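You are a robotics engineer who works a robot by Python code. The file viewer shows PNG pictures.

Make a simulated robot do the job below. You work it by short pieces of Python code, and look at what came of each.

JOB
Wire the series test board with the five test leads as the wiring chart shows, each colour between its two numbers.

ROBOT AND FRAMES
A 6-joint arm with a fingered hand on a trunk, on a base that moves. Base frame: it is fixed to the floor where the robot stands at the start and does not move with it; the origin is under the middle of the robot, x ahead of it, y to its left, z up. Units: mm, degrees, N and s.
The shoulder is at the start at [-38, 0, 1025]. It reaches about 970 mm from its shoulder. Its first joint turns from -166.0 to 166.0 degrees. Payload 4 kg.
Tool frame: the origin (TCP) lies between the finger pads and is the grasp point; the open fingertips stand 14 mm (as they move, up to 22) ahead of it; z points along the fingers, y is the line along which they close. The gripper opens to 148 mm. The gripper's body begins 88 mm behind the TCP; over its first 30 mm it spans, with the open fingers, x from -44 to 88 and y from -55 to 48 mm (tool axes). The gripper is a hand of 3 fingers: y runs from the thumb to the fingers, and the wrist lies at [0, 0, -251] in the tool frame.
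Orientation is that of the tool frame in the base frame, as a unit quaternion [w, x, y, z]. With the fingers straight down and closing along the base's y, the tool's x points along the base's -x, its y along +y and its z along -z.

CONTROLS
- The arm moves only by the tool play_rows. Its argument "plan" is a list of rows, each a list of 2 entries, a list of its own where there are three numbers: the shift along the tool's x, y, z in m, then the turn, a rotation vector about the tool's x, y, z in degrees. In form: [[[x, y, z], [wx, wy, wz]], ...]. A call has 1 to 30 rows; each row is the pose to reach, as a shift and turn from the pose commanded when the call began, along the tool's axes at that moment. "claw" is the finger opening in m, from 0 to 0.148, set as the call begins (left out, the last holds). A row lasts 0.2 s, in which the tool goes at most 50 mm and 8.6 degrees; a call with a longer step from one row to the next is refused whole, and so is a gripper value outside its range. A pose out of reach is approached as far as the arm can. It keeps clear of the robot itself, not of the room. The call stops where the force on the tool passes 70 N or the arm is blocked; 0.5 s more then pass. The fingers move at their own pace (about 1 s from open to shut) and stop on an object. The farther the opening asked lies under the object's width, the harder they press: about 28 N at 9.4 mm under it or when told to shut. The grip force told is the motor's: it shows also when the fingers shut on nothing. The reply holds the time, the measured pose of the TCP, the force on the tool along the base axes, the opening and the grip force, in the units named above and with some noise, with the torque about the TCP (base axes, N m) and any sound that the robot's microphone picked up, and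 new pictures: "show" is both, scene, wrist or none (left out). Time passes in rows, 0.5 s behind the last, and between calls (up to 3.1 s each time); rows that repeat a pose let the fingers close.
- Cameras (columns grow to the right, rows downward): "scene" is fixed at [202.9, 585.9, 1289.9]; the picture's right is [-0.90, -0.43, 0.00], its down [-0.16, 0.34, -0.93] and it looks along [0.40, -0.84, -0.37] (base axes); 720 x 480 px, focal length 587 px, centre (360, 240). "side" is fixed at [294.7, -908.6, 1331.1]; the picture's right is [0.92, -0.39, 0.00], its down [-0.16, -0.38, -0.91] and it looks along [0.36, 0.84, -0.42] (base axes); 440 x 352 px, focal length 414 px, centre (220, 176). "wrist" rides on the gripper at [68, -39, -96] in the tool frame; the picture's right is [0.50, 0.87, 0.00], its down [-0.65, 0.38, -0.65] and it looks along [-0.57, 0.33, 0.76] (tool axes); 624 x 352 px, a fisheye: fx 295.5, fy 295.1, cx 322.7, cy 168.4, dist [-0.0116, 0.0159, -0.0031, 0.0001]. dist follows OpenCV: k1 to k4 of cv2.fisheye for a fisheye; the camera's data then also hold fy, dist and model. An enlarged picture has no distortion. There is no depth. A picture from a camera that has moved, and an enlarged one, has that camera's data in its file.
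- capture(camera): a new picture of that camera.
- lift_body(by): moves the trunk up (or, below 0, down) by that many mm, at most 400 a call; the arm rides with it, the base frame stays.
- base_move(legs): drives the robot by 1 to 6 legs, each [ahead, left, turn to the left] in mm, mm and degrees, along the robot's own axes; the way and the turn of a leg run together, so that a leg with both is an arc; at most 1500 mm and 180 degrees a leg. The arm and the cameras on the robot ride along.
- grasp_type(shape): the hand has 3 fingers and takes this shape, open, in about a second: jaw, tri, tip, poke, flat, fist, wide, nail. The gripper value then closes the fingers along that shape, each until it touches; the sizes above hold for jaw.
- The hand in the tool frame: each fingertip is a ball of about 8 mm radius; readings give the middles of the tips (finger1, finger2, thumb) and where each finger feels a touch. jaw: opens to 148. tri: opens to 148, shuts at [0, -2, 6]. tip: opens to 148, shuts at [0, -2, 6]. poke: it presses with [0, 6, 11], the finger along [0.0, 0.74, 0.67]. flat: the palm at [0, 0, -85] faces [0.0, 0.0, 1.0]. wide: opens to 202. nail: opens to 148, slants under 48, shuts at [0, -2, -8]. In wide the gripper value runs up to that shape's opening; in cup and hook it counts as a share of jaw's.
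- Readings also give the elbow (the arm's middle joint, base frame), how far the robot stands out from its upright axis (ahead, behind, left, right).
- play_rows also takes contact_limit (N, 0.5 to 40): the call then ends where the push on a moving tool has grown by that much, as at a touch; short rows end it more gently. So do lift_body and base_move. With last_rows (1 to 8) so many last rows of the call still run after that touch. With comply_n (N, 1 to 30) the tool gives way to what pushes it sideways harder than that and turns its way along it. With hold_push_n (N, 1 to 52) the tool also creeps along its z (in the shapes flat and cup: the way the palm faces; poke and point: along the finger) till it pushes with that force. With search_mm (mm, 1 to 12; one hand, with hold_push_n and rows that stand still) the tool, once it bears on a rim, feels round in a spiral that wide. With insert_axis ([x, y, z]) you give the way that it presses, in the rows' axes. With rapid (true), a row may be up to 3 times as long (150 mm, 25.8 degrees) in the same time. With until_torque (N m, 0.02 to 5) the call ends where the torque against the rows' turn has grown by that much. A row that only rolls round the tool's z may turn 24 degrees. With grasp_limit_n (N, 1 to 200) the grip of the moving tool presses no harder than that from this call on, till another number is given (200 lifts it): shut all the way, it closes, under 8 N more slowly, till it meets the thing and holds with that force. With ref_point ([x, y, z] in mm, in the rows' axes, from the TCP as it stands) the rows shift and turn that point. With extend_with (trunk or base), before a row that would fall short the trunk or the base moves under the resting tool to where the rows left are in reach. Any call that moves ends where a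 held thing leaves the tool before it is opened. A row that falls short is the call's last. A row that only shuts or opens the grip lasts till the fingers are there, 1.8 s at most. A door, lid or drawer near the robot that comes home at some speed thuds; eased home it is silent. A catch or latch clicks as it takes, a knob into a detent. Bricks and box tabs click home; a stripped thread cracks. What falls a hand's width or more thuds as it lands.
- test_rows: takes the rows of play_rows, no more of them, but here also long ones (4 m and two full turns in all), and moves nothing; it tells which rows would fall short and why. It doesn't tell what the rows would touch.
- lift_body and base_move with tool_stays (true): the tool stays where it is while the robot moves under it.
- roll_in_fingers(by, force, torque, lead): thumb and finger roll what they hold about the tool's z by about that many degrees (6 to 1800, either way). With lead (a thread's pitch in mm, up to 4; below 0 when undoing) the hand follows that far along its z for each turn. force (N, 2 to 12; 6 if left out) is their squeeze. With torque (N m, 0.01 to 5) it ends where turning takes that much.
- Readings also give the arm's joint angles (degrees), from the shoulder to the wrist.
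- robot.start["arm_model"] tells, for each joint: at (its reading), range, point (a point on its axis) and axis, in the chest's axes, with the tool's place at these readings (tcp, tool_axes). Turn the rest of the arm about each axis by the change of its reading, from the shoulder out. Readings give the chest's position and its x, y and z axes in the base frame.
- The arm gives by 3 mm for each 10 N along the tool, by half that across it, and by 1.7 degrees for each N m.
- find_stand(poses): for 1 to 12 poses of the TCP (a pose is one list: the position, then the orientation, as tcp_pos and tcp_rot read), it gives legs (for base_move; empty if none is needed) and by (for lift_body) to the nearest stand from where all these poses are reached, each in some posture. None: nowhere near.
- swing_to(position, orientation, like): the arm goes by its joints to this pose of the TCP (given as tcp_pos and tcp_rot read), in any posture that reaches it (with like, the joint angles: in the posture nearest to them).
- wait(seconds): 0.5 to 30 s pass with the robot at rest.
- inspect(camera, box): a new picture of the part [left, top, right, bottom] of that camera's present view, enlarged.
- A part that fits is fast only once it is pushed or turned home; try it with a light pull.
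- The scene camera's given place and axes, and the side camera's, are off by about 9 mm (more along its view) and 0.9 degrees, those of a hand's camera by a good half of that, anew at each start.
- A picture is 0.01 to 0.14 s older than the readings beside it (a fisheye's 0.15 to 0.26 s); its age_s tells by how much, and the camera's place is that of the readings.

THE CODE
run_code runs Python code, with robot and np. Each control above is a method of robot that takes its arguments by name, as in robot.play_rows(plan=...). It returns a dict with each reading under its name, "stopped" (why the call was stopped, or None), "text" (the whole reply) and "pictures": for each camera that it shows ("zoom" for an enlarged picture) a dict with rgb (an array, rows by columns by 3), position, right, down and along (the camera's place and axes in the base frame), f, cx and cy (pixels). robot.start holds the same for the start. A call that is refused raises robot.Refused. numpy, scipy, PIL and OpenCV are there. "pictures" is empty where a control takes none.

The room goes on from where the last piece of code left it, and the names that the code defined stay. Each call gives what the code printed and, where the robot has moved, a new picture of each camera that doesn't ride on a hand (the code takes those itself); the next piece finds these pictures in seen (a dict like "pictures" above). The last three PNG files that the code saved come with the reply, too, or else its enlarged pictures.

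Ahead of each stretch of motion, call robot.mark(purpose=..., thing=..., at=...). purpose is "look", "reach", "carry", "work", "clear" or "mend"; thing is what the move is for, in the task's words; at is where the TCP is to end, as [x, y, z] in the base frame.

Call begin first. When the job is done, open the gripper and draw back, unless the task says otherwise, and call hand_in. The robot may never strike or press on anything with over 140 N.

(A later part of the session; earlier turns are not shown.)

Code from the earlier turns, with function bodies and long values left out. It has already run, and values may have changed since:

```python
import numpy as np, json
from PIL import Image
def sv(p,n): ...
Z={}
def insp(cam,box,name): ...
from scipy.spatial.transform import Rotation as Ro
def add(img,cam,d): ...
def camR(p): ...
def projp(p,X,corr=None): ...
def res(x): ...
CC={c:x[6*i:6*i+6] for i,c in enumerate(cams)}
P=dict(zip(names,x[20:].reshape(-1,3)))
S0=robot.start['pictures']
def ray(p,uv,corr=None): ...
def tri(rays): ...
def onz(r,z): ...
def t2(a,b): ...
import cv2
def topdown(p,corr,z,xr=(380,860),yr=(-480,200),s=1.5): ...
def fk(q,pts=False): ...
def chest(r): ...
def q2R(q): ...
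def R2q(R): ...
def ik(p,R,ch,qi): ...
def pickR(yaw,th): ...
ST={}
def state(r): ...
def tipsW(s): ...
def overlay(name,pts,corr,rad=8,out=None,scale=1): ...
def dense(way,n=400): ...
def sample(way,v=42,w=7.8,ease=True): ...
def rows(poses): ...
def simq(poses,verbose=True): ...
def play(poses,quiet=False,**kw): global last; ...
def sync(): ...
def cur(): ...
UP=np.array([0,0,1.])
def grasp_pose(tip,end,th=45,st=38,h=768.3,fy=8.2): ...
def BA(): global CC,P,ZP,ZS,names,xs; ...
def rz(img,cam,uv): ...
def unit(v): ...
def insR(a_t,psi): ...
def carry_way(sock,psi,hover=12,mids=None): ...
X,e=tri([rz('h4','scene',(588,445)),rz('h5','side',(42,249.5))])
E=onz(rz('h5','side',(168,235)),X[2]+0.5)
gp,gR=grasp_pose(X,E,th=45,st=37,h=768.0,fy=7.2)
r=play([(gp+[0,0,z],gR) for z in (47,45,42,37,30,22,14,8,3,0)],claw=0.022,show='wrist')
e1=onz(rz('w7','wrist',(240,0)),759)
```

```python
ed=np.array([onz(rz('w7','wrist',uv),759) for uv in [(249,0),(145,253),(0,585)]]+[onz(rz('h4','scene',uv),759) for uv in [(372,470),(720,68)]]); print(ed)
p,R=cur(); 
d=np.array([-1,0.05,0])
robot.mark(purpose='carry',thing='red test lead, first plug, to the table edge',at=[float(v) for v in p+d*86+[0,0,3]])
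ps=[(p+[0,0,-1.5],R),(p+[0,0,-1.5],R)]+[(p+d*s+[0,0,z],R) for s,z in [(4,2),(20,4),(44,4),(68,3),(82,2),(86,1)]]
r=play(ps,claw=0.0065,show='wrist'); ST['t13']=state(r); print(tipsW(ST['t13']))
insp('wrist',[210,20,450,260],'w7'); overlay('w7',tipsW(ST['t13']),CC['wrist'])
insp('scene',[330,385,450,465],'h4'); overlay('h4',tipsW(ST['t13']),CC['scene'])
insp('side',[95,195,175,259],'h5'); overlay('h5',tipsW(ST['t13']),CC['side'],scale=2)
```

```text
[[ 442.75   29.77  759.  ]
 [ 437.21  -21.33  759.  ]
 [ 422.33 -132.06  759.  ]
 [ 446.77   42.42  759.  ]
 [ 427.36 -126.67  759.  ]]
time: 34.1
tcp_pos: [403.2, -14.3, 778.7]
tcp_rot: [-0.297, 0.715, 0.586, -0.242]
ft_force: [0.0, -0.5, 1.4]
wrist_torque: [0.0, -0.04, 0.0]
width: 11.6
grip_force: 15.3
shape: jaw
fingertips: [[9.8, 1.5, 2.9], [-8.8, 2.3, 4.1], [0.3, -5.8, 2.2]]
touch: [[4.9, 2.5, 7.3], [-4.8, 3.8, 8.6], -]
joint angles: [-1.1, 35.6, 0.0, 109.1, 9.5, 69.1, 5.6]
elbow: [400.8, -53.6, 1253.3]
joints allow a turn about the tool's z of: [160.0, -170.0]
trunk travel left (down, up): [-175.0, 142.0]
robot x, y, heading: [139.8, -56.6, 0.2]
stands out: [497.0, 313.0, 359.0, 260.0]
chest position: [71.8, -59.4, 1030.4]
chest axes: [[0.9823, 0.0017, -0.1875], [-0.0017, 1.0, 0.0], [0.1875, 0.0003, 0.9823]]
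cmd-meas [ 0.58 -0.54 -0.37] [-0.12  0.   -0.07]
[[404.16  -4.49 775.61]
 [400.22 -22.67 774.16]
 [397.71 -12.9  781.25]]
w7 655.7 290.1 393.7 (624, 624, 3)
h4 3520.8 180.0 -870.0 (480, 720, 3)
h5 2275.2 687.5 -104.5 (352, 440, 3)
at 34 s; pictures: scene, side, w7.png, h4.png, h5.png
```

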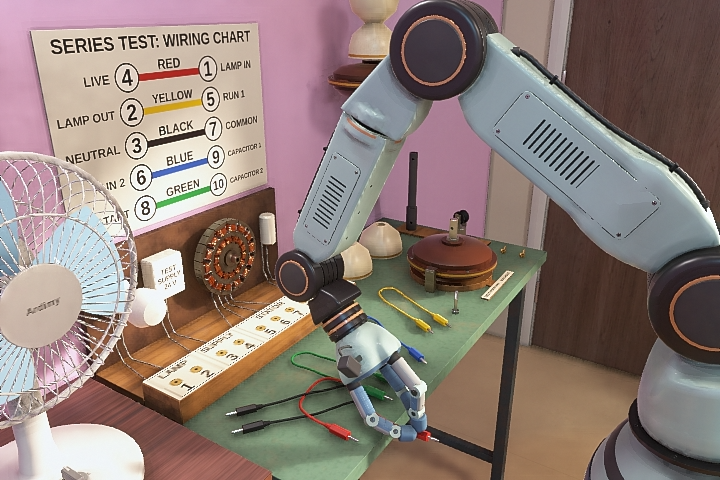

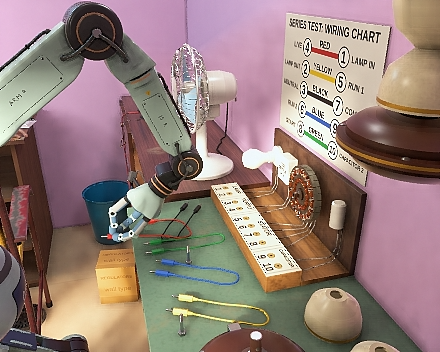

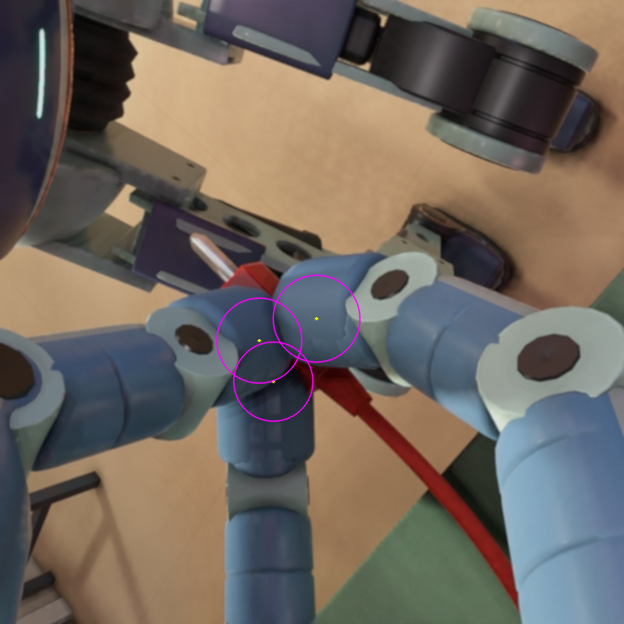

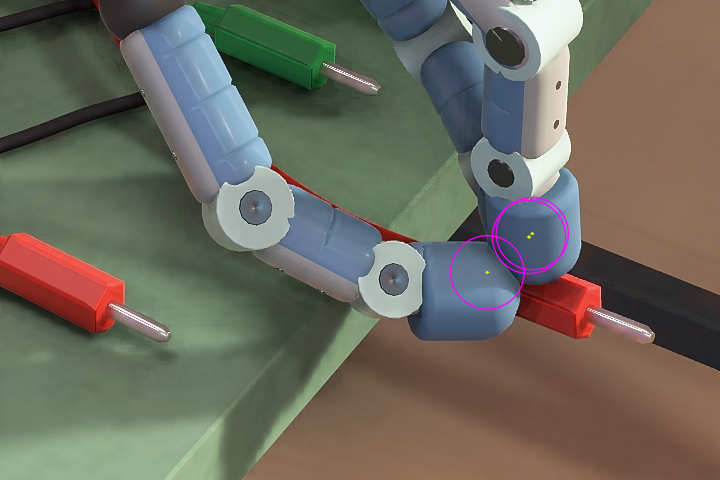

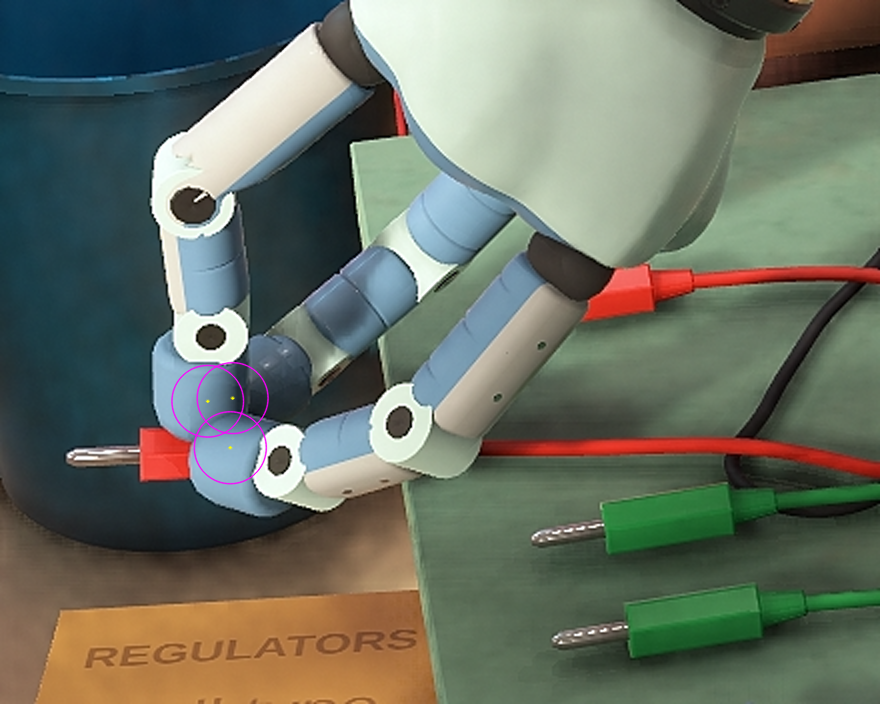

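```python
r=robot.wait(seconds=2); last=r; print(r['text']); ST['t14']=state(r)
insp('wrist',[210,20,450,260],'w10'); 
insp('scene',[330,385,450,465],'h10')
insp('scene',[220,340,460,480],'h11')
```

```text
time: 36.1
tcp_pos: [403.3, -14.2, 778.5]
tcp_rot: [-0.297, 0.715, 0.586, -0.242]
ft_force: [-0.4, 1.0, 0.4]
mean force: [0.14, -0.11, 0.08]
wrist_torque: [0.02, 0.0, -0.01]
width: 11.5
grip_force: 15.1
shape: jaw
fingertips: [[9.8, 1.5, 2.9], [-8.8, 2.3, 4.1], [0.3, -5.8, 2.2]]
touch: [[5.3, 3.1, 7.8], [-4.5, 3.5, 6.4], -]
joint angles: [-1.1, 35.6, 0.0, 109.0, 9.5, 69.1, 5.6]
elbow: [398.8, -54.7, 1255.1]
trunk travel left (down, up): [-175.0, 142.0]
robot x, y, heading: [139.8, -56.6, 0.2]
stands out: [497.0, 313.0, 359.0, 260.0]
chest position: [71.8, -59.4, 1030.4]
chest axes: [[0.9823, 0.0017, -0.1875], [-0.0017, 1.0, 0.0], [0.1875, 0.0003, 0.9823]]
w10 655.7 290.1 393.7 (624, 624, 3)
h10 3520.8 180.0 -870.0 (480, 720, 3)
h11 1760.4 420.0 -240.0 (480, 720, 3)
at 36 s; pictures: scene, side, w10.png, h10.png, h11.png
```

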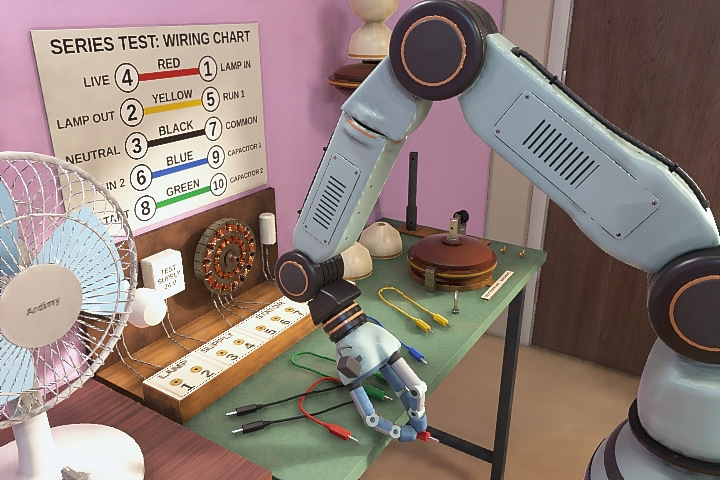

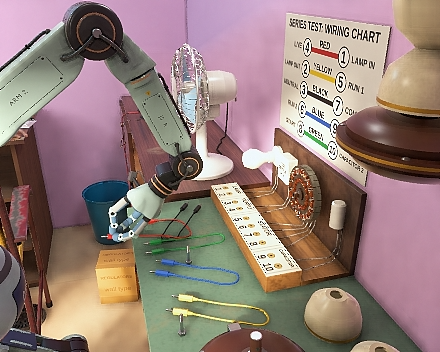

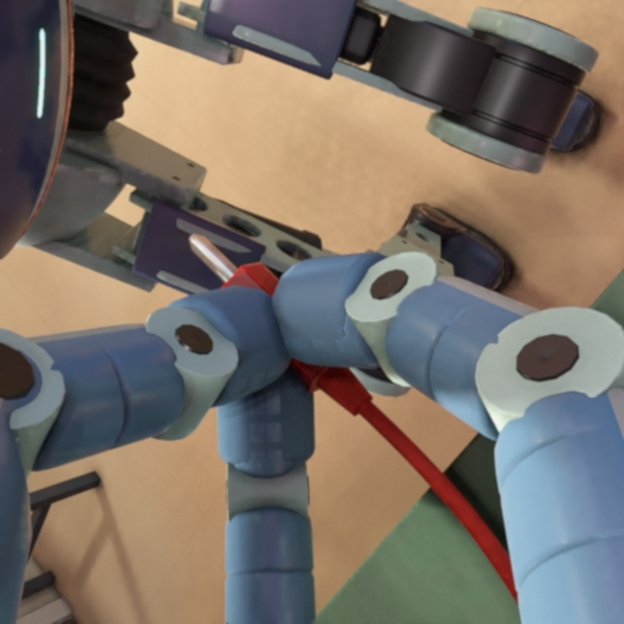

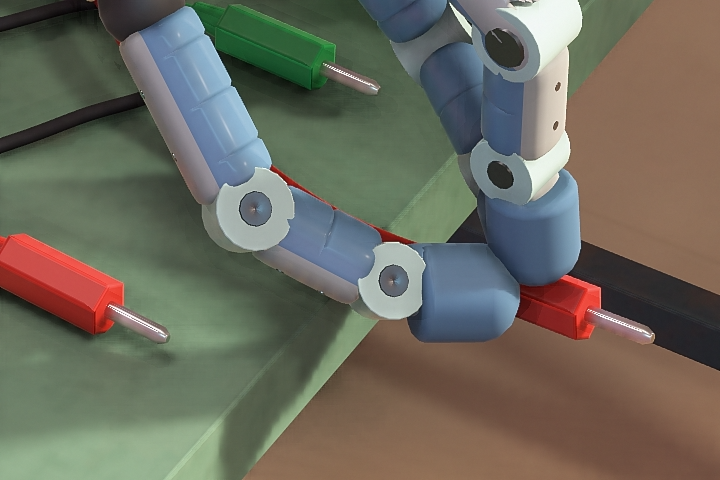

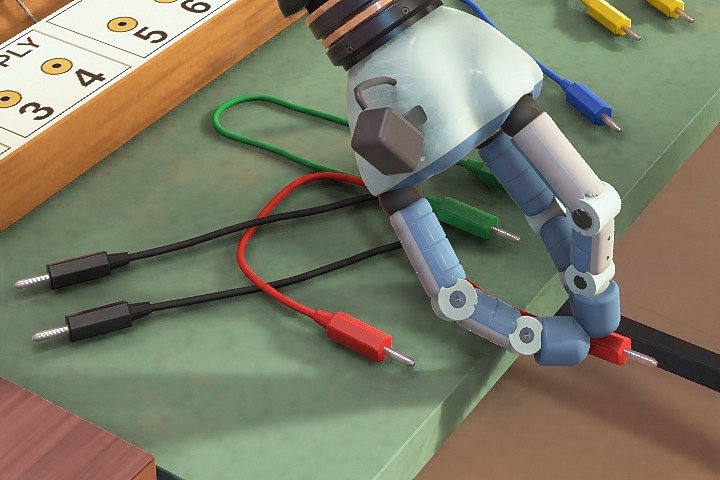

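```python
s=ST['t14']
X,e=tri([rz('w10','wrist',(192,237)),rz('h10','scene',(653,339)),rz('h5','side',(33.5,228.5))]); print(X,e,s['R'].T@(X-s['p']))
X2,e=tri([rz('w10','wrist',(231,280)),rz('h10','scene',(590,314)),rz('h5','side',(70,227.5))]); print(X2,e,s['R'].T@(X2-s['p']))
def onsphere(r,X,L):
    c,d=r; b=d@(c-X); q=b*b-((c-X)@(c-X)-L*L)
    if q<0: return [c-b*d]
    return [c+(-b-np.sqrt(q))*d,c+(-b+np.sqrt(q))*d]
for Y in onsphere(rz('w10','wrist',(365,408)),X,53.8): print(Y,s['R'].T@(Y-s['p']))
def axis_from_planes(views):
    N=[]
    for img,cam,a,b in views:
        n=np.cross(rz(img,cam,a)[1],rz(img,cam,b)[1]); N.append(n/np.linalg.norm(n))
    u,sg,vt=np.linalg.svd(np.array(N)); return vt[-1],sg
a,sg=axis_from_planes([('w10','wrist',(192,237),(365,408)),('h10','scene',(653,339),(590,314)),('h5','side',(33.5,228.5),(92,227))]); a*=np.sign(a@(X-X2)); print(a,sg,s['R'].T@a)
```

```text
[366.03  -7.   771.11] [1.7, 1.4, 0.6] [ -0.3  -21.6   32.07]
[380.9   -9.97 770.21] [2.5, 1.7, 1.3] [ -0.28 -10.24  21.98]
[418.83 -16.97 768.33] [ 0.32 18.34 -3.96]
[412.56 -26.09 751.98] [-9.88 26.81 10.65]
[-0.98  0.2   0.09] [1.41 1.   0.02] [-0.   -0.77  0.64]
at 36 s; pictures: none, as the robot has not moved
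```

```python
tip_t=np.array([-0.3,-21.6,32.1]); ax_t=unit([-0.005,-0.755,0.656])
way=carry_way('S4',30,hover=12,mids=[(0.15,0.16,845),(0.45,0.48,885),(0.82,0.85,880)])
ps=sample(way,v=32,w=6); o=simq(ps); print(len(ps))
robot.mark(purpose='carry',thing='red test lead to socket 4',at=[float(v) for v in way[-1][0]])
r=play(ps[:11],show='wrist'); ST['t15']=state(r)
sv(r['pictures']['wrist'],'w.png')
insp('scene',[190,290,430,450],'h11')
```

```text
n 19 qmin [  -1.03   11.28  109.38    7.95   24.31 -142.13    0.  ] qmax [ 12.68  32.94 117.96 109.63  68.83   4.86   0.  ] maxstep [ 1.26  5.03  1.42 15.7   5.1  18.47  0.  ]
19
time: 38.8
tcp_pos: [574.3, -43.6, 885.7]
tcp_rot: [-0.001, 0.623, 0.772, 0.124]
ft_force: [0.0, 1.1, 0.2]
wrist_torque: [0.02, -0.02, 0.04]
width: 11.5
grip_force: 15.3
shape: jaw
fingertips: [[9.8, 1.5, 2.9], [-8.8, 2.3, 4.1], [0.3, -5.8, 2.2]]
touch: [[4.9, 3.1, 8.4], [-5.1, 2.7, 7.5], -]
joint angles: [4.6, 11.2, 0.0, 115.6, 21.7, 36.2, -33.5]
elbow: [275.9, -67.8, 1359.1]
joints allow a turn about the tool's z of: [200.0, -140.0]
trunk travel left (down, up): [-175.0, 142.0]
robot x, y, heading: [139.8, -56.6, 0.2]
stands out: [473.0, 313.0, 359.0, 260.0]
chest position: [71.7, -59.4, 1030.4]
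chest axes: [[0.9823, 0.0017, -0.1874], [-0.0017, 1.0, 0.0], [0.1874, 0.0004, 0.9823]]
cmd-meas [ 0.94  2.01 -1.14] [-0.08 -0.07  0.15]
h11 1760.4 510.0 -150.0 (480, 720, 3)
at 39 s; pictures: scene, side, w.png, h11.png
```

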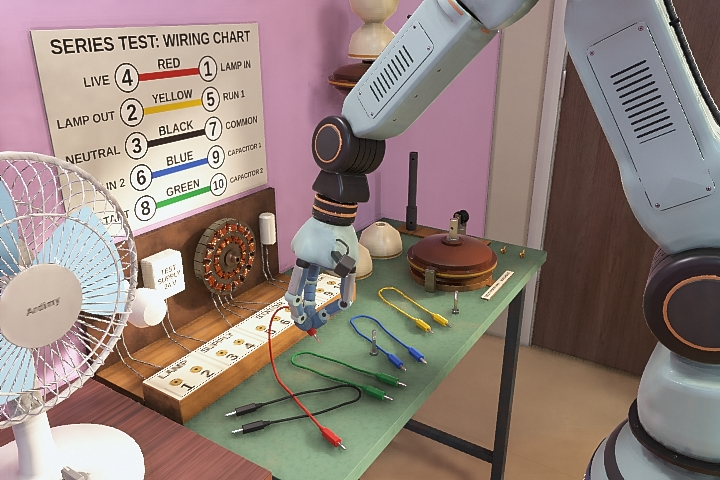

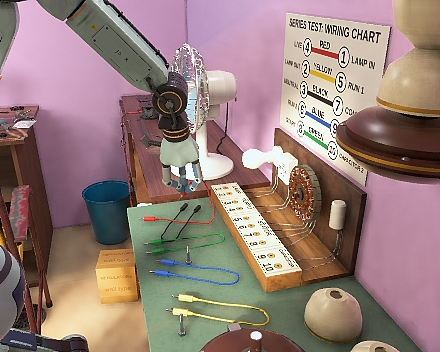

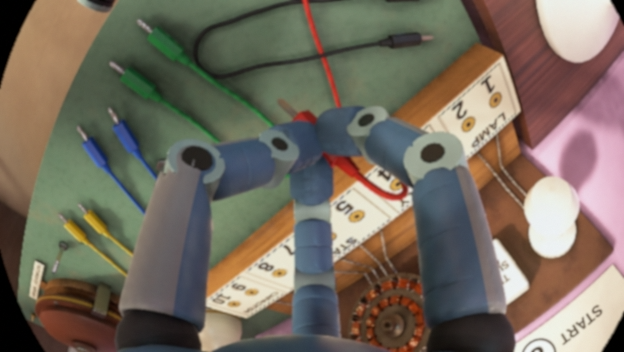

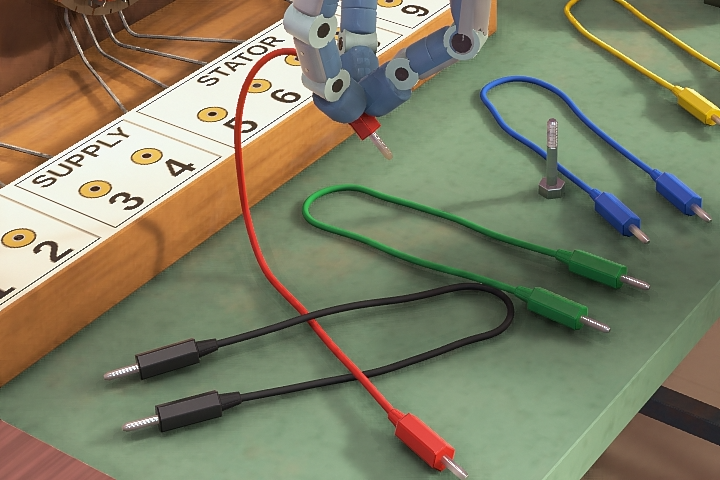

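```python
r=play(ps[11:],show='wrist'); ST['t16']=state(r); s=ST['t16']
tp=s['p']+s['R']@tip_t
insp('wrist',[190,0,410,220],'w8'); overlay('w8',[P['S4'],P['S3'],P['S5'],tp],CC['wrist'],rad=2,out='o1')
insp('scene',[190,280,310,360],'h8'); overlay('h8',[P['S4'],P['S3'],P['S5'],tp],CC['scene'],rad=2,out='o2')
insp('side',[190,155,280,227],'s8'); overlay('s8',[P['S4'],P['S3'],P['S5'],tp],CC['side'],rad=2,out='o3',scale=2)
import os
for n in ['o1','o2','o3']: Image.open(n+'.png').save(n+'b.png')
```

```text
time: 41.0
tcp_pos: [709.2, -63.2, 847.9]
tcp_rot: [0.205, 0.456, 0.788, 0.359]
ft_force: [0.3, -0.7, -0.1]
wrist_torque: [-0.03, -0.02, -0.03]
width: 11.2
grip_force: 14.9
shape: jaw
fingertips: [[9.8, 1.5, 2.9], [-8.8, 2.3, 4.1], [0.5, -4.4, 2.1]]
touch: [[4.8, 2.6, 8.0], [-4.3, 3.2, 7.2], -]
joint angles: [12.6, 26.8, 0.0, 114.3, 109.3, 34.6, -141.9]
elbow: [355.1, -102.3, 1298.1]
joints allow a turn about the tool's z of: [310.0, -30.0]
trunk travel left (down, up): [-175.0, 142.0]
robot x, y, heading: [139.8, -56.6, 0.2]
stands out: [595.0, 313.0, 359.0, 260.0]
chest position: [72.0, -59.6, 1030.4]
chest axes: [[0.9822, 0.0017, -0.1877], [-0.0017, 1.0, 0.0001], [0.1877, 0.0002, 0.9822]]
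cmd-meas [0.05 0.7  0.47] [ 0.12 -0.13 -0.25]
w8 696.3 383.4 489.3 (624, 624, 3)
h8 3520.8 1020.0 -240.0 (480, 720, 3)
s8 2022.4 146.7 102.7 (352, 440, 3)
at 41 s; pictures: scene, side, o1b.png, o2b.png, o3b.png
```

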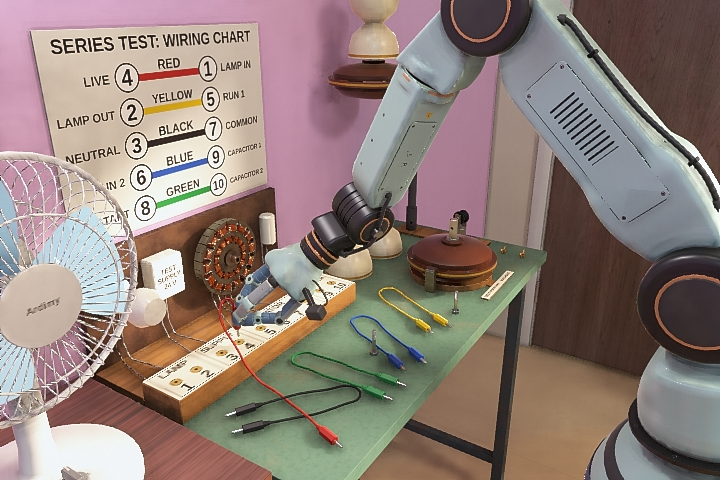

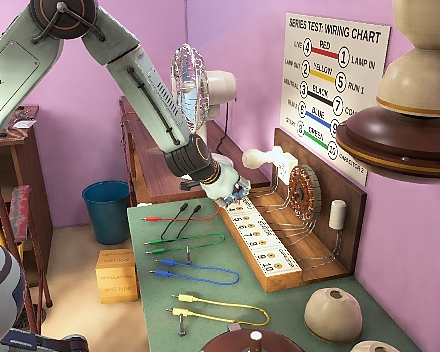

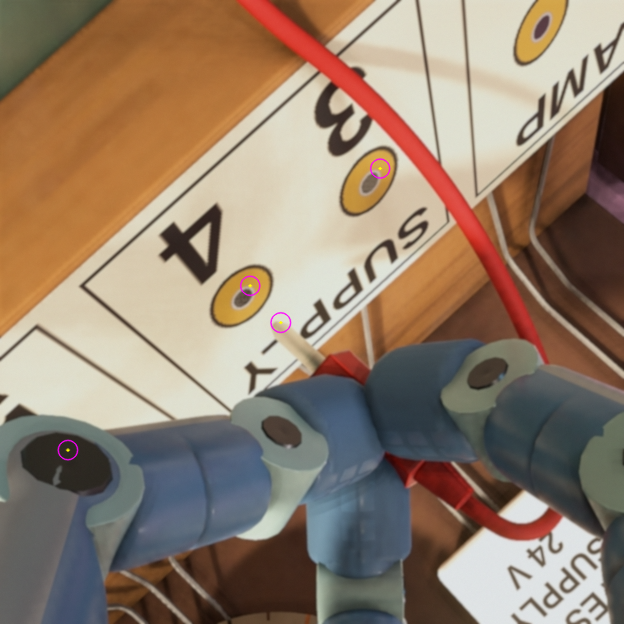

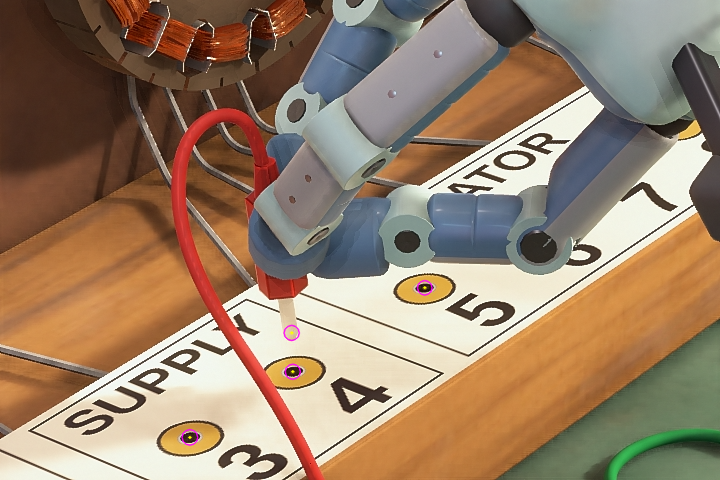

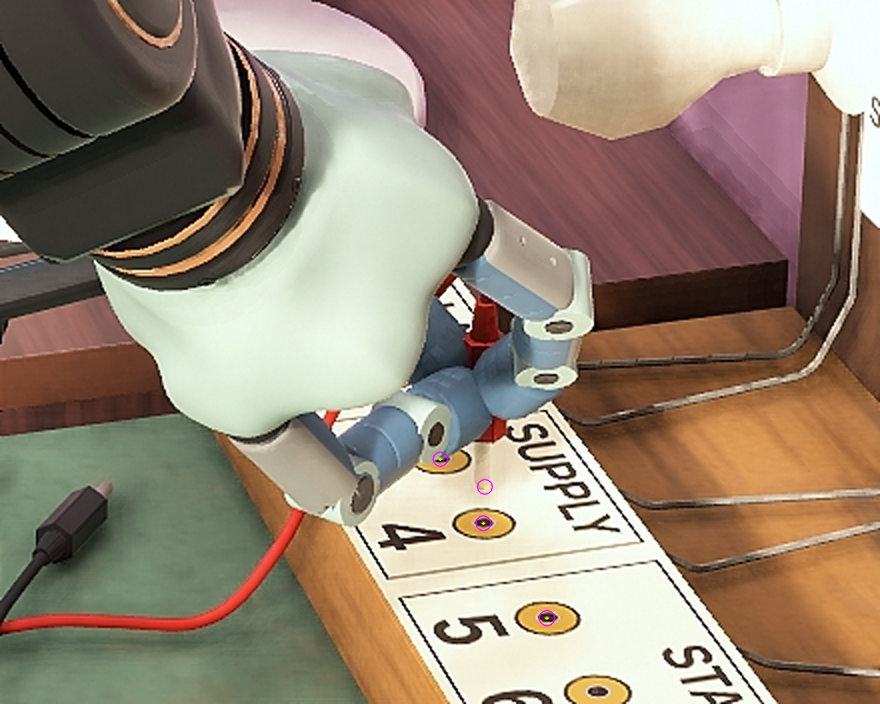

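```python
def crop(name,c,half=60,scale=4,gain=2.5):
    im=np.asarray(Z[name]['rgb']).astype(np.float32); x0,y0=int(c[0])-half,int(c[1])-half
    pad=cv2.copyMakeBorder(im,200,200,200,200,cv2.BORDER_CONSTANT)
    a=pad[y0+200:y0+200+2*half,x0+200:x0+200+2*half]
    a=cv2.resize(a,None,fx=scale,fy=scale,interpolation=cv2.INTER_CUBIC)
    if gain!=1: a=255*(np.clip(a,0,255)/255)**gain
    a=np.ascontiguousarray(np.clip(a,0,255).astype(np.uint8))
    for g in range((x0//10+1)*10,x0+2*half,10):
        u=(g-x0)*scale; cv2.line(a,(u,0),(u,8 if g%20 else 14),(0,120,255),1)
        if g%20==0: cv2.putText(a,str(g),(u-12,26),0,0.4,(0,120,255),1)
    for g in range((y0//10+1)*10,y0+2*half,10):
        v=(g-y0)*scale; cv2.line(a,(0,v),(8 if g%20 else 14,v),(0,120,255),1)
        if g%20==0: cv2.putText(a,str(g),(16,v+4),0,0.4,(0,120,255),1)
    print(name,'origin',x0,y0,'scale',scale)
    return a
A=[crop('w8',(275,325),60,4),crop('h8',(290,330),60,4),crop('s8',(242,240),30,8)]
Image.fromarray(np.hstack(A)).save('m.png')
```

```text
w8 origin 215 265 scale 4
h8 origin 230 270 scale 4
s8 origin 212 210 scale 8
at 41 s; pictures: m.png
```

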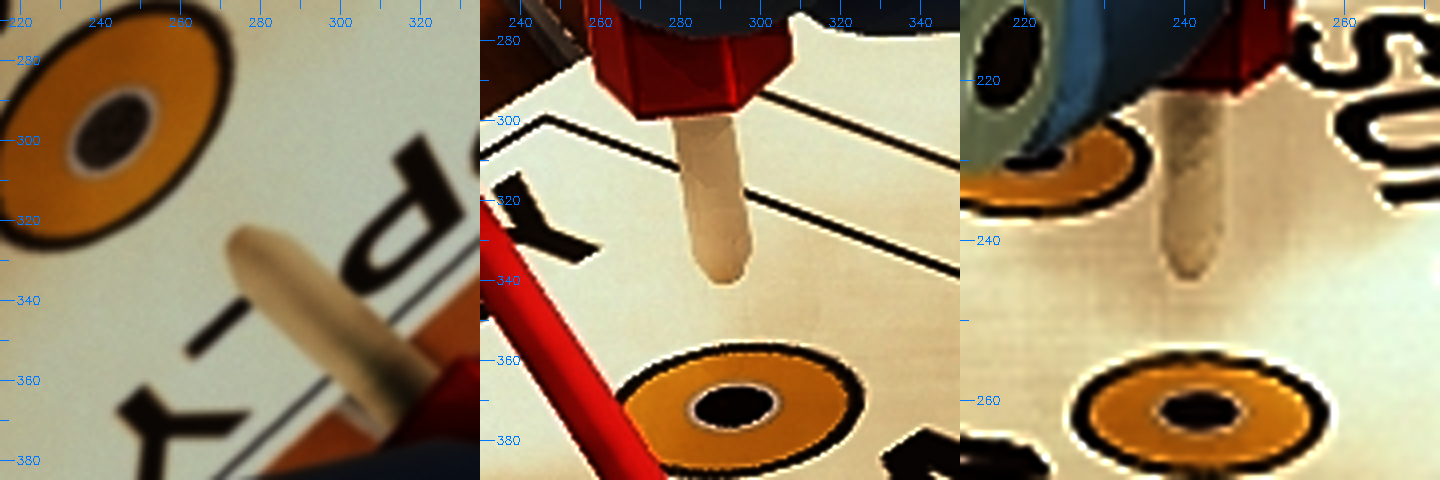

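```python
def rel(sock,views):
    rs=[]
    for img,cam,tip,hole in views:
        off=projp(Z[img],P[sock],CC[cam])-np.array(hole); rs.append(rz(img,cam,np.array(tip)+off))
    X,e=tri(rs); return X-P[sock],e
V=[('w8','wrist',(274.5,324.5),(243,298)),('h8','scene',(291,339),(293.3,371.5)),('s8','side',(240.6,244.4),(241.9,261.4))]
print(rel('S4',V),rel('S4',V[1:]),rel('S4',V[:2]),rel('S4',V[::2]))
a,sg=axis_from_planes([('w8','wrist',(274.5,324.5),(465,497)),('h8','scene',(291,339),(262,160)),('s8','side',(240.6,244.4),(243,150))]); a*=-np.sign(a[2]); print(a,sg)
```

```text
(array([-0.69,  0.73, 10.33]), [0.2, 0.2, 0.1]) (array([-0.68,  0.5 , 10.35]), [0.1, 0.1]) (array([-1.  ,  0.93, 10.61]), [0.1, 0.1]) (array([-0.5 ,  0.92, 10.11]), [0.1, 0.1])
[-0.03 -0.06 -1.  ] [1.29 1.16 0.  ]
at 41 s; pictures: none, as the robot has not moved
```

```python
def adjust(dtip,a=None):
    p,R=cur(); t=p+R@tip_t
    if a is not None:
        a=unit(a); ax=np.cross(a,-UP); R=Ro.from_rotvec(ax/np.linalg.norm(ax)*np.arcsin(np.linalg.norm(ax))).as_matrix()@R
    return (t+np.array(dtip)-R@tip_t,R)
def look3(sock,wbox=[230,50,350,170]):
    a=projp(S0['scene'],P[sock]+[0,0,14],CC['scene']); b=projp(S0['side'],P[sock]+[0,0,14],CC['side'])
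    import io,contextlib
    with contextlib.redirect_stdout(io.StringIO()):
        insp('wrist',wbox,'W'); insp('scene',[a[0]-45,a[1]-30,a[0]+45,a[1]+30],'H'); insp('side',[b[0]-30,b[1]-24,b[0]+30,b[1]+24],'S')
    for n in 'WHS': os.remove(n+'.png')
    s=state(last); tp=s['p']+s['R']@tip_t
    global CR; CR={}
    A=[]
    for n,cam,h,sc in [('W','wrist',120,2),('H','scene',80,3),('S','side',40,6)]:
        c=projp(Z[n],(tp+P[sock])/2+[0,0,4],CC[cam]); CR[n]=(int(c[0])-h,int(c[1])-h,sc,480*len(A))
        with contextlib.redirect_stdout(io.StringIO()): A.append(crop(n,c,h,sc,gain=2.0))
    Image.fromarray(np.hstack(A)).save('m.png')
def m2(n,uv): x0,y0,sc,off=CR[n]; return (x0+(uv[0]-off)/sc,y0+uv[1]/sc)
CAMOF={'W':'wrist','H':'scene','S':'side'}
def relm(sock,**kw):
    V=[(n,CAMOF[n],m2(n,v[0]),m2(n,v[1])) for n,v in kw.items()]
    out=rel(sock,V); print('offset',out); return out[0]
tgt=adjust([0.7,-0.7,-7.3],a)
robot.mark(purpose='work',thing='red test lead into socket 4',at=[float(v) for v in tgt[0]-[0,0,19]])
r=play(sample([cur(),tgt],v=4,w=3),quiet=True)
look3('S4')
```

```text
cmd-meas [-0.81 -1.1  -0.7 ] [0.32 0.03 0.11]
at 42 s; pictures: scene, side, m.png
```

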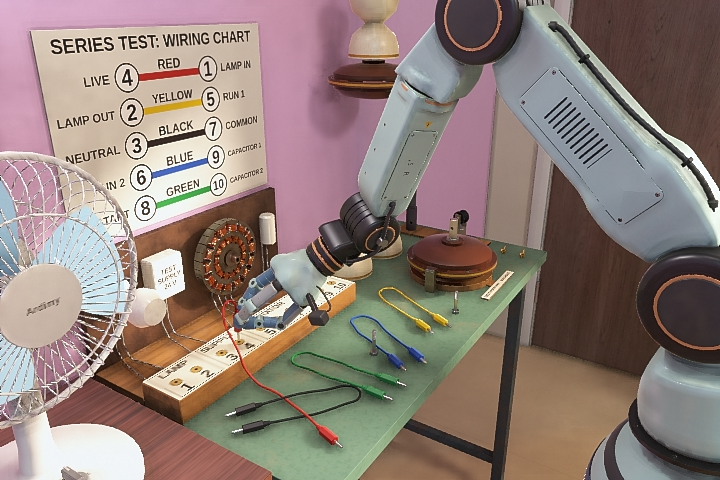

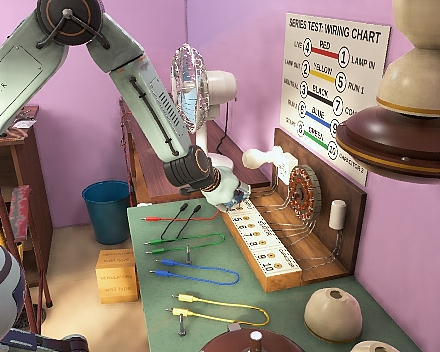

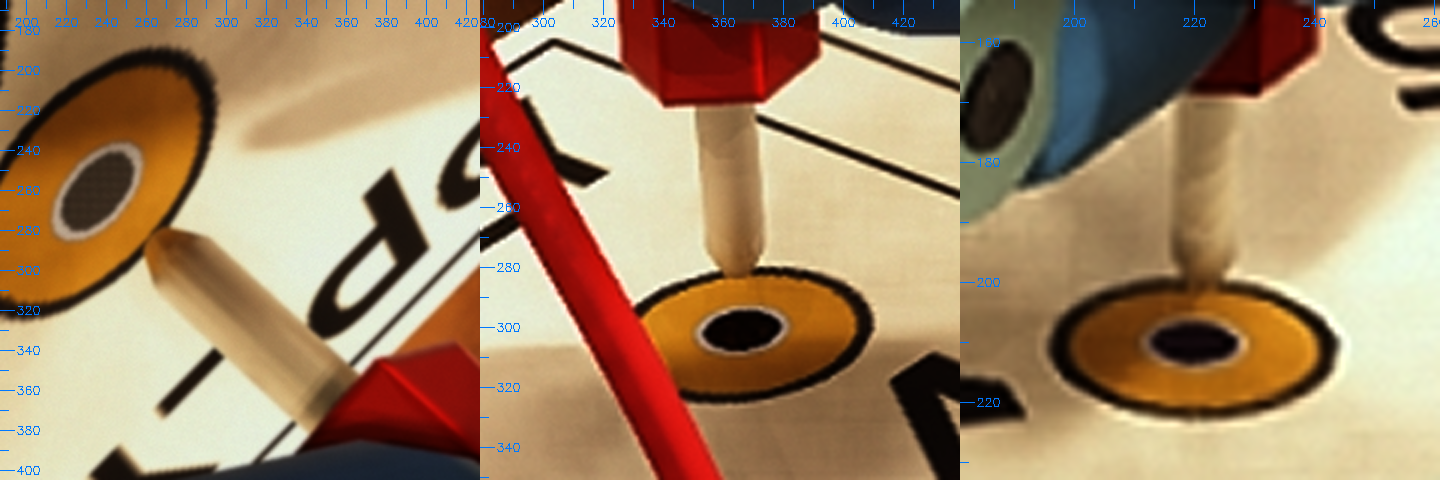

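```python
o=relm('S4',W=((155,238),(98,191)),H=((736,275),(742,330)),S=((1204,289),(1194,343)))
p,R=cur(); p=p-[o[0],o[1],0]
zs=[-1,-2.5,-4,-6,-8,-10,-12,-14,-16,-18,-20,-22]
r=play([(p+[0,0,z],R) for z in zs],contact_limit=5)
look3('S4')
```

```text
offset (array([ 0.41, -0.14,  3.93]), [0.3, 0.2, 0.2])
time: 44.8
tcp_pos: [708.7, -65.3, 825.0]
tcp_rot: [0.206, 0.457, 0.773, 0.389]
ft_force: [-1.0, 0.4, 0.3]
wrist_torque: [0.01, -0.03, 0.02]
width: 11.1
grip_force: 14.4
shape: jaw
fingertips: [[9.8, 1.5, 2.9], [-9.1, 3.4, 4.5], [0.5, -4.4, 2.1]]
touch: [[4.8, 4.5, 7.6], [-3.0, 3.5, 7.1], -]
joint angles: [14.1, 31.1, 0.0, 114.6, 114.8, 40.4, -147.9]
elbow: [370.8, -114.0, 1280.2]
joints allow a turn about the tool's z of: [320.0, -20.0]
trunk travel left (down, up): [-175.0, 142.0]
robot x, y, heading: [139.8, -56.6, 0.2]
stands out: [594.0, 313.0, 359.0, 260.0]
chest position: [71.8, -59.4, 1030.4]
chest axes: [[0.9823, 0.0017, -0.1874], [-0.0017, 1.0, 0.0], [0.1874, 0.0003, 0.9823]]
stopped in row 12: the force on the tool changed by as much as was asked; the commanded pose now lies on the row's line, as far along as the tool got
cmd-meas [ 0.22 -0.02 -0.11] [0. 0. 0.]
at 45 s; pictures: scene, side, m.png
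```

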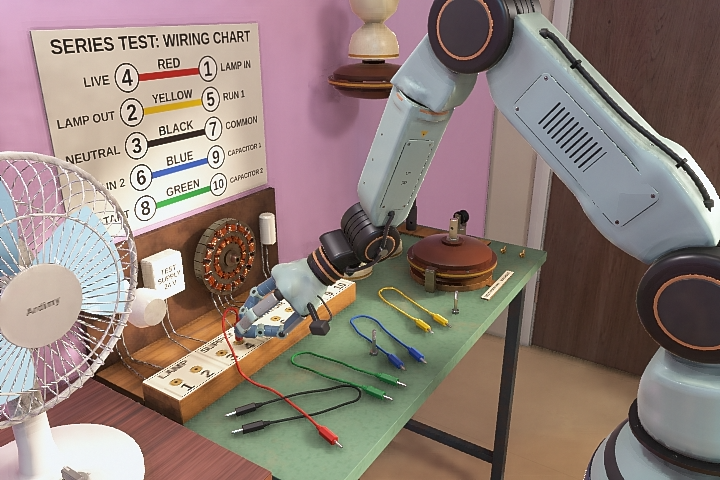

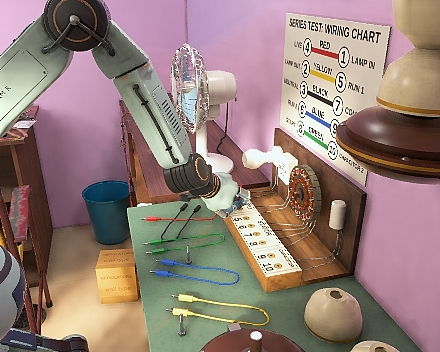

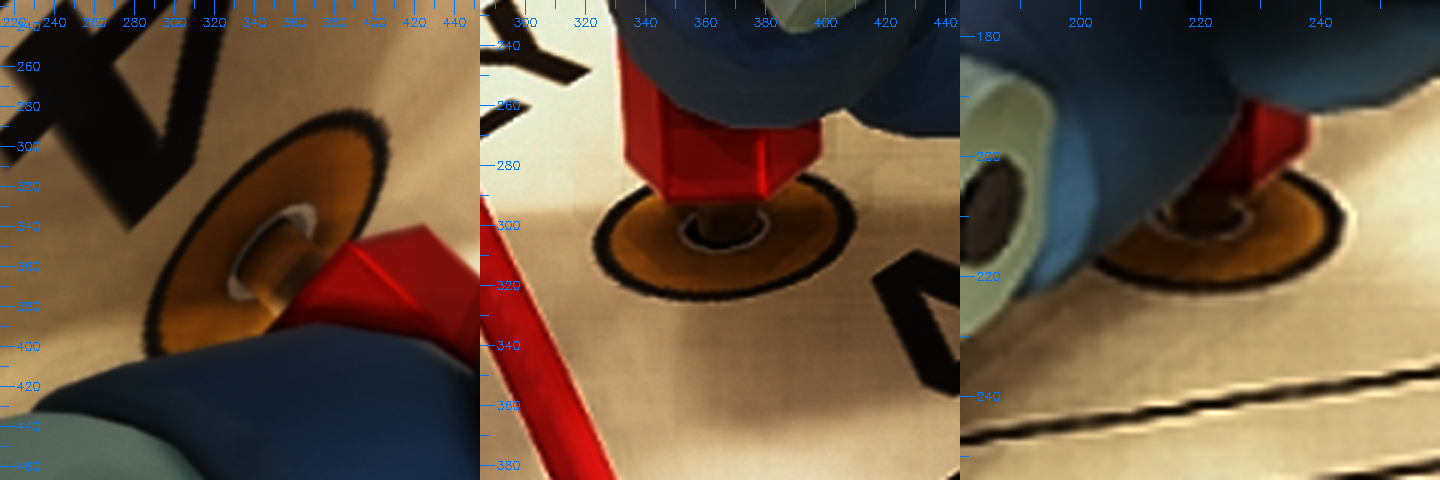

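```python
p,R=cur()
r=play([(p+[0,0,z],R) for z in (-1.5,-3,-4.5,-6,-7.5,-9,-10)],contact_limit=14)
look3('S4')
insp('scene',[190,280,310,360],'h8')
```

```text
time: 46.5
tcp_pos: [709.0, -67.4, 819.6]
tcp_rot: [0.206, 0.458, 0.77, 0.395]
ft_force: [-0.7, 1.6, 10.3]
wrist_torque: [0.04, -0.1, 0.02]
width: 11.2
grip_force: 15.5
shape: jaw
fingertips: [[10.5, 3.8, 3.5], [-8.6, 5.1, 4.2], [0.1, -4.0, 0.9]]
touch: [[5.9, 5.6, 7.8], [-3.9, 4.5, 8.5], -]
joint angles: [14.4, 32.3, 0.0, 114.3, 115.5, 41.6, -148.9]
elbow: [377.9, -117.6, 1272.3]
joints allow a turn about the tool's z of: [320.0, -20.0]
trunk travel left (down, up): [-175.0, 142.0]
robot x, y, heading: [139.8, -56.6, 0.2]
stands out: [595.0, 313.0, 359.0, 260.0]
chest position: [71.2, -59.4, 1030.4]
chest axes: [[0.9824, 0.0017, -0.1869], [-0.0017, 1.0, -0.0001], [0.1869, 0.0004, 0.9824]]
cmd-meas [-0.08  2.08 -4.71] [-0.69  0.34  0.1 ]
h8 3520.8 1020.0 -240.0 (480, 720, 3)
at 47 s; pictures: scene, side, m.png, h8.png
```

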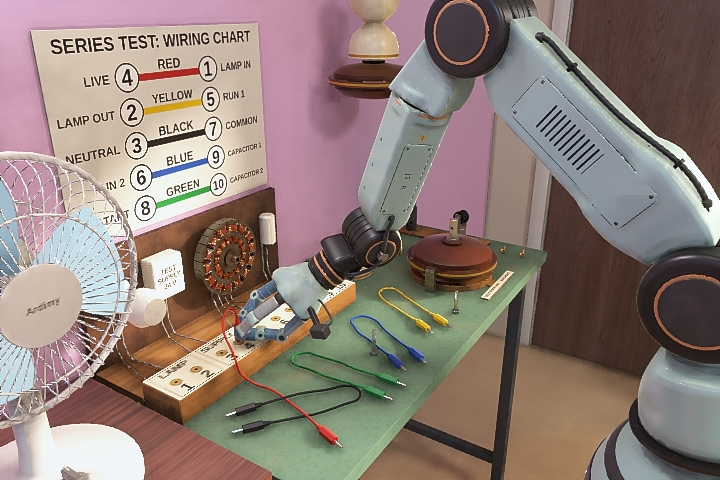

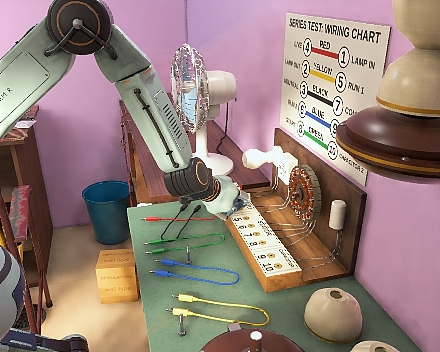

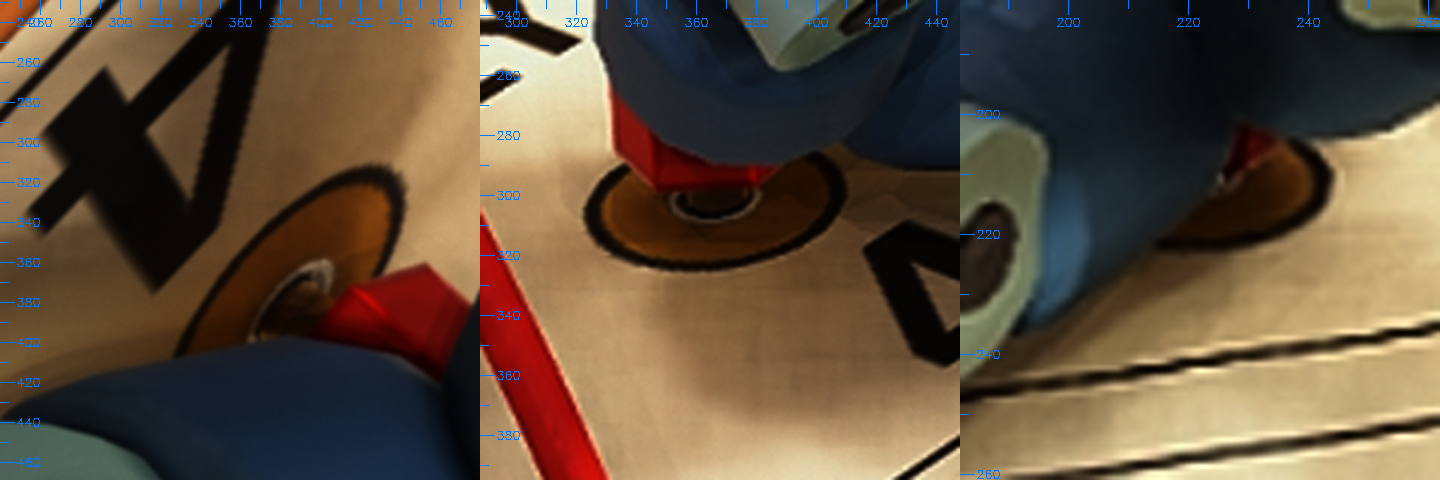

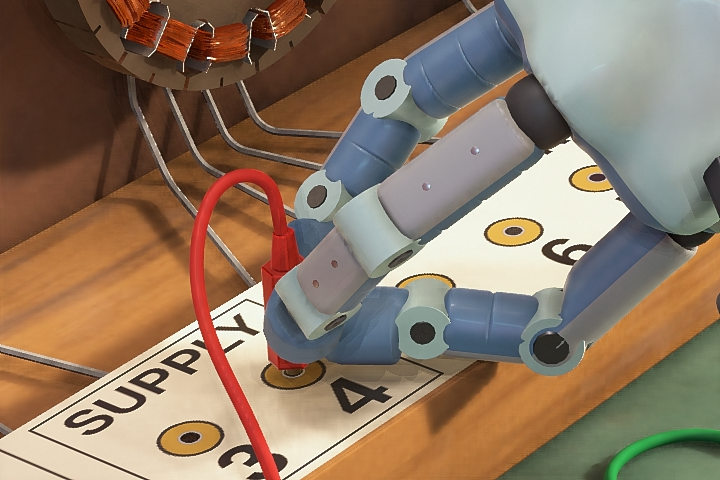

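```python
p,R=cur()
r=play([(p+[0,0,4],R)],quiet=True)
r=play([(p+[0,0,4],R)],claw=0.0)
r=play([(p+[0,0,z],R) for z in (2.5,1,-0.5,-2,-3.5,-5,-6)],contact_limit=20)
look3('S4')
insp('scene',[190,280,310,360],'h8')
```

```text
cmd-meas [-0.08  1.18 -0.41] [-0.57  0.03  0.01]
time: 47.7
tcp_pos: [709.0, -66.5, 819.3]
tcp_rot: [0.204, 0.458, 0.771, 0.392]
ft_force: [0.5, 0.4, 3.1]
mean force: [0.7, 0.61, 2.61]
wrist_torque: [0.02, -0.03, 0.04]
width: 11.7
grip_force: 27.8
shape: jaw
fingertips: [[10.2, 3.7, 4.2], [-8.9, 4.2, 3.4], [0.1, -2.2, 1.2]]
touch: [[6.6, 4.5, 9.4], [-3.7, 5.3, 7.9], -]
joint angles: [14.3, 32.0, 0.0, 114.3, 115.0, 41.1, -148.3]
elbow: [379.5, -115.5, 1274.1]
joints allow a turn about the tool's z of: [320.0, -20.0]
trunk travel left (down, up): [-175.0, 142.0]
robot x, y, heading: [139.8, -56.6, 0.2]
stands out: [594.0, 313.0, 359.0, 260.0]
chest position: [71.6, -59.3, 1030.4]
chest axes: [[0.9823, 0.0017, -0.1873], [-0.0017, 1.0, -0.0001], [0.1873, 0.0004, 0.9823]]
cmd-meas [-0.08  1.18 -0.41] [-0.48 -0.02  0.03]
time: 49.4
tcp_pos: [708.1, -65.9, 815.2]
tcp_rot: [0.206, 0.457, 0.769, 0.396]
ft_force: [-1.4, 1.8, 13.3]
wrist_torque: [0.1, -0.07, 0.03]
width: 12.1
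grip_force: 27.6
shape: jaw
fingertips: [[9.7, 3.7, 4.1], [-8.9, 4.2, 3.4], [-0.5, -2.6, -0.3]]
touch: [[6.2, 4.7, 9.3], [-4.4, 6.2, 7.7], -]
joint angles: [14.3, 33.0, 0.0, 114.2, 116.2, 42.0, -149.8]
elbow: [382.0, -116.7, 1270.3]
joints allow a turn about the tool's z of: [320.0, -20.0]
trunk travel left (down, up): [-175.0, 142.0]
robot x, y, heading: [139.7, -56.6, 0.2]
stands out: [595.0, 314.0, 359.0, 260.0]
chest position: [70.9, -60.2, 1029.7]
chest axes: [[0.9825, 0.0017, -0.1865], [-0.0017, 1.0, -0.0001], [0.1865, 0.0004, 0.9825]]
heard: snap
cmd-meas [ 0.82  0.58 -6.31] [-0.8   0.46  0.04]
h8 3520.8 1020.0 -240.0 (480, 720, 3)
at 49 s; pictures: scene, side, m.png, h8.png
```

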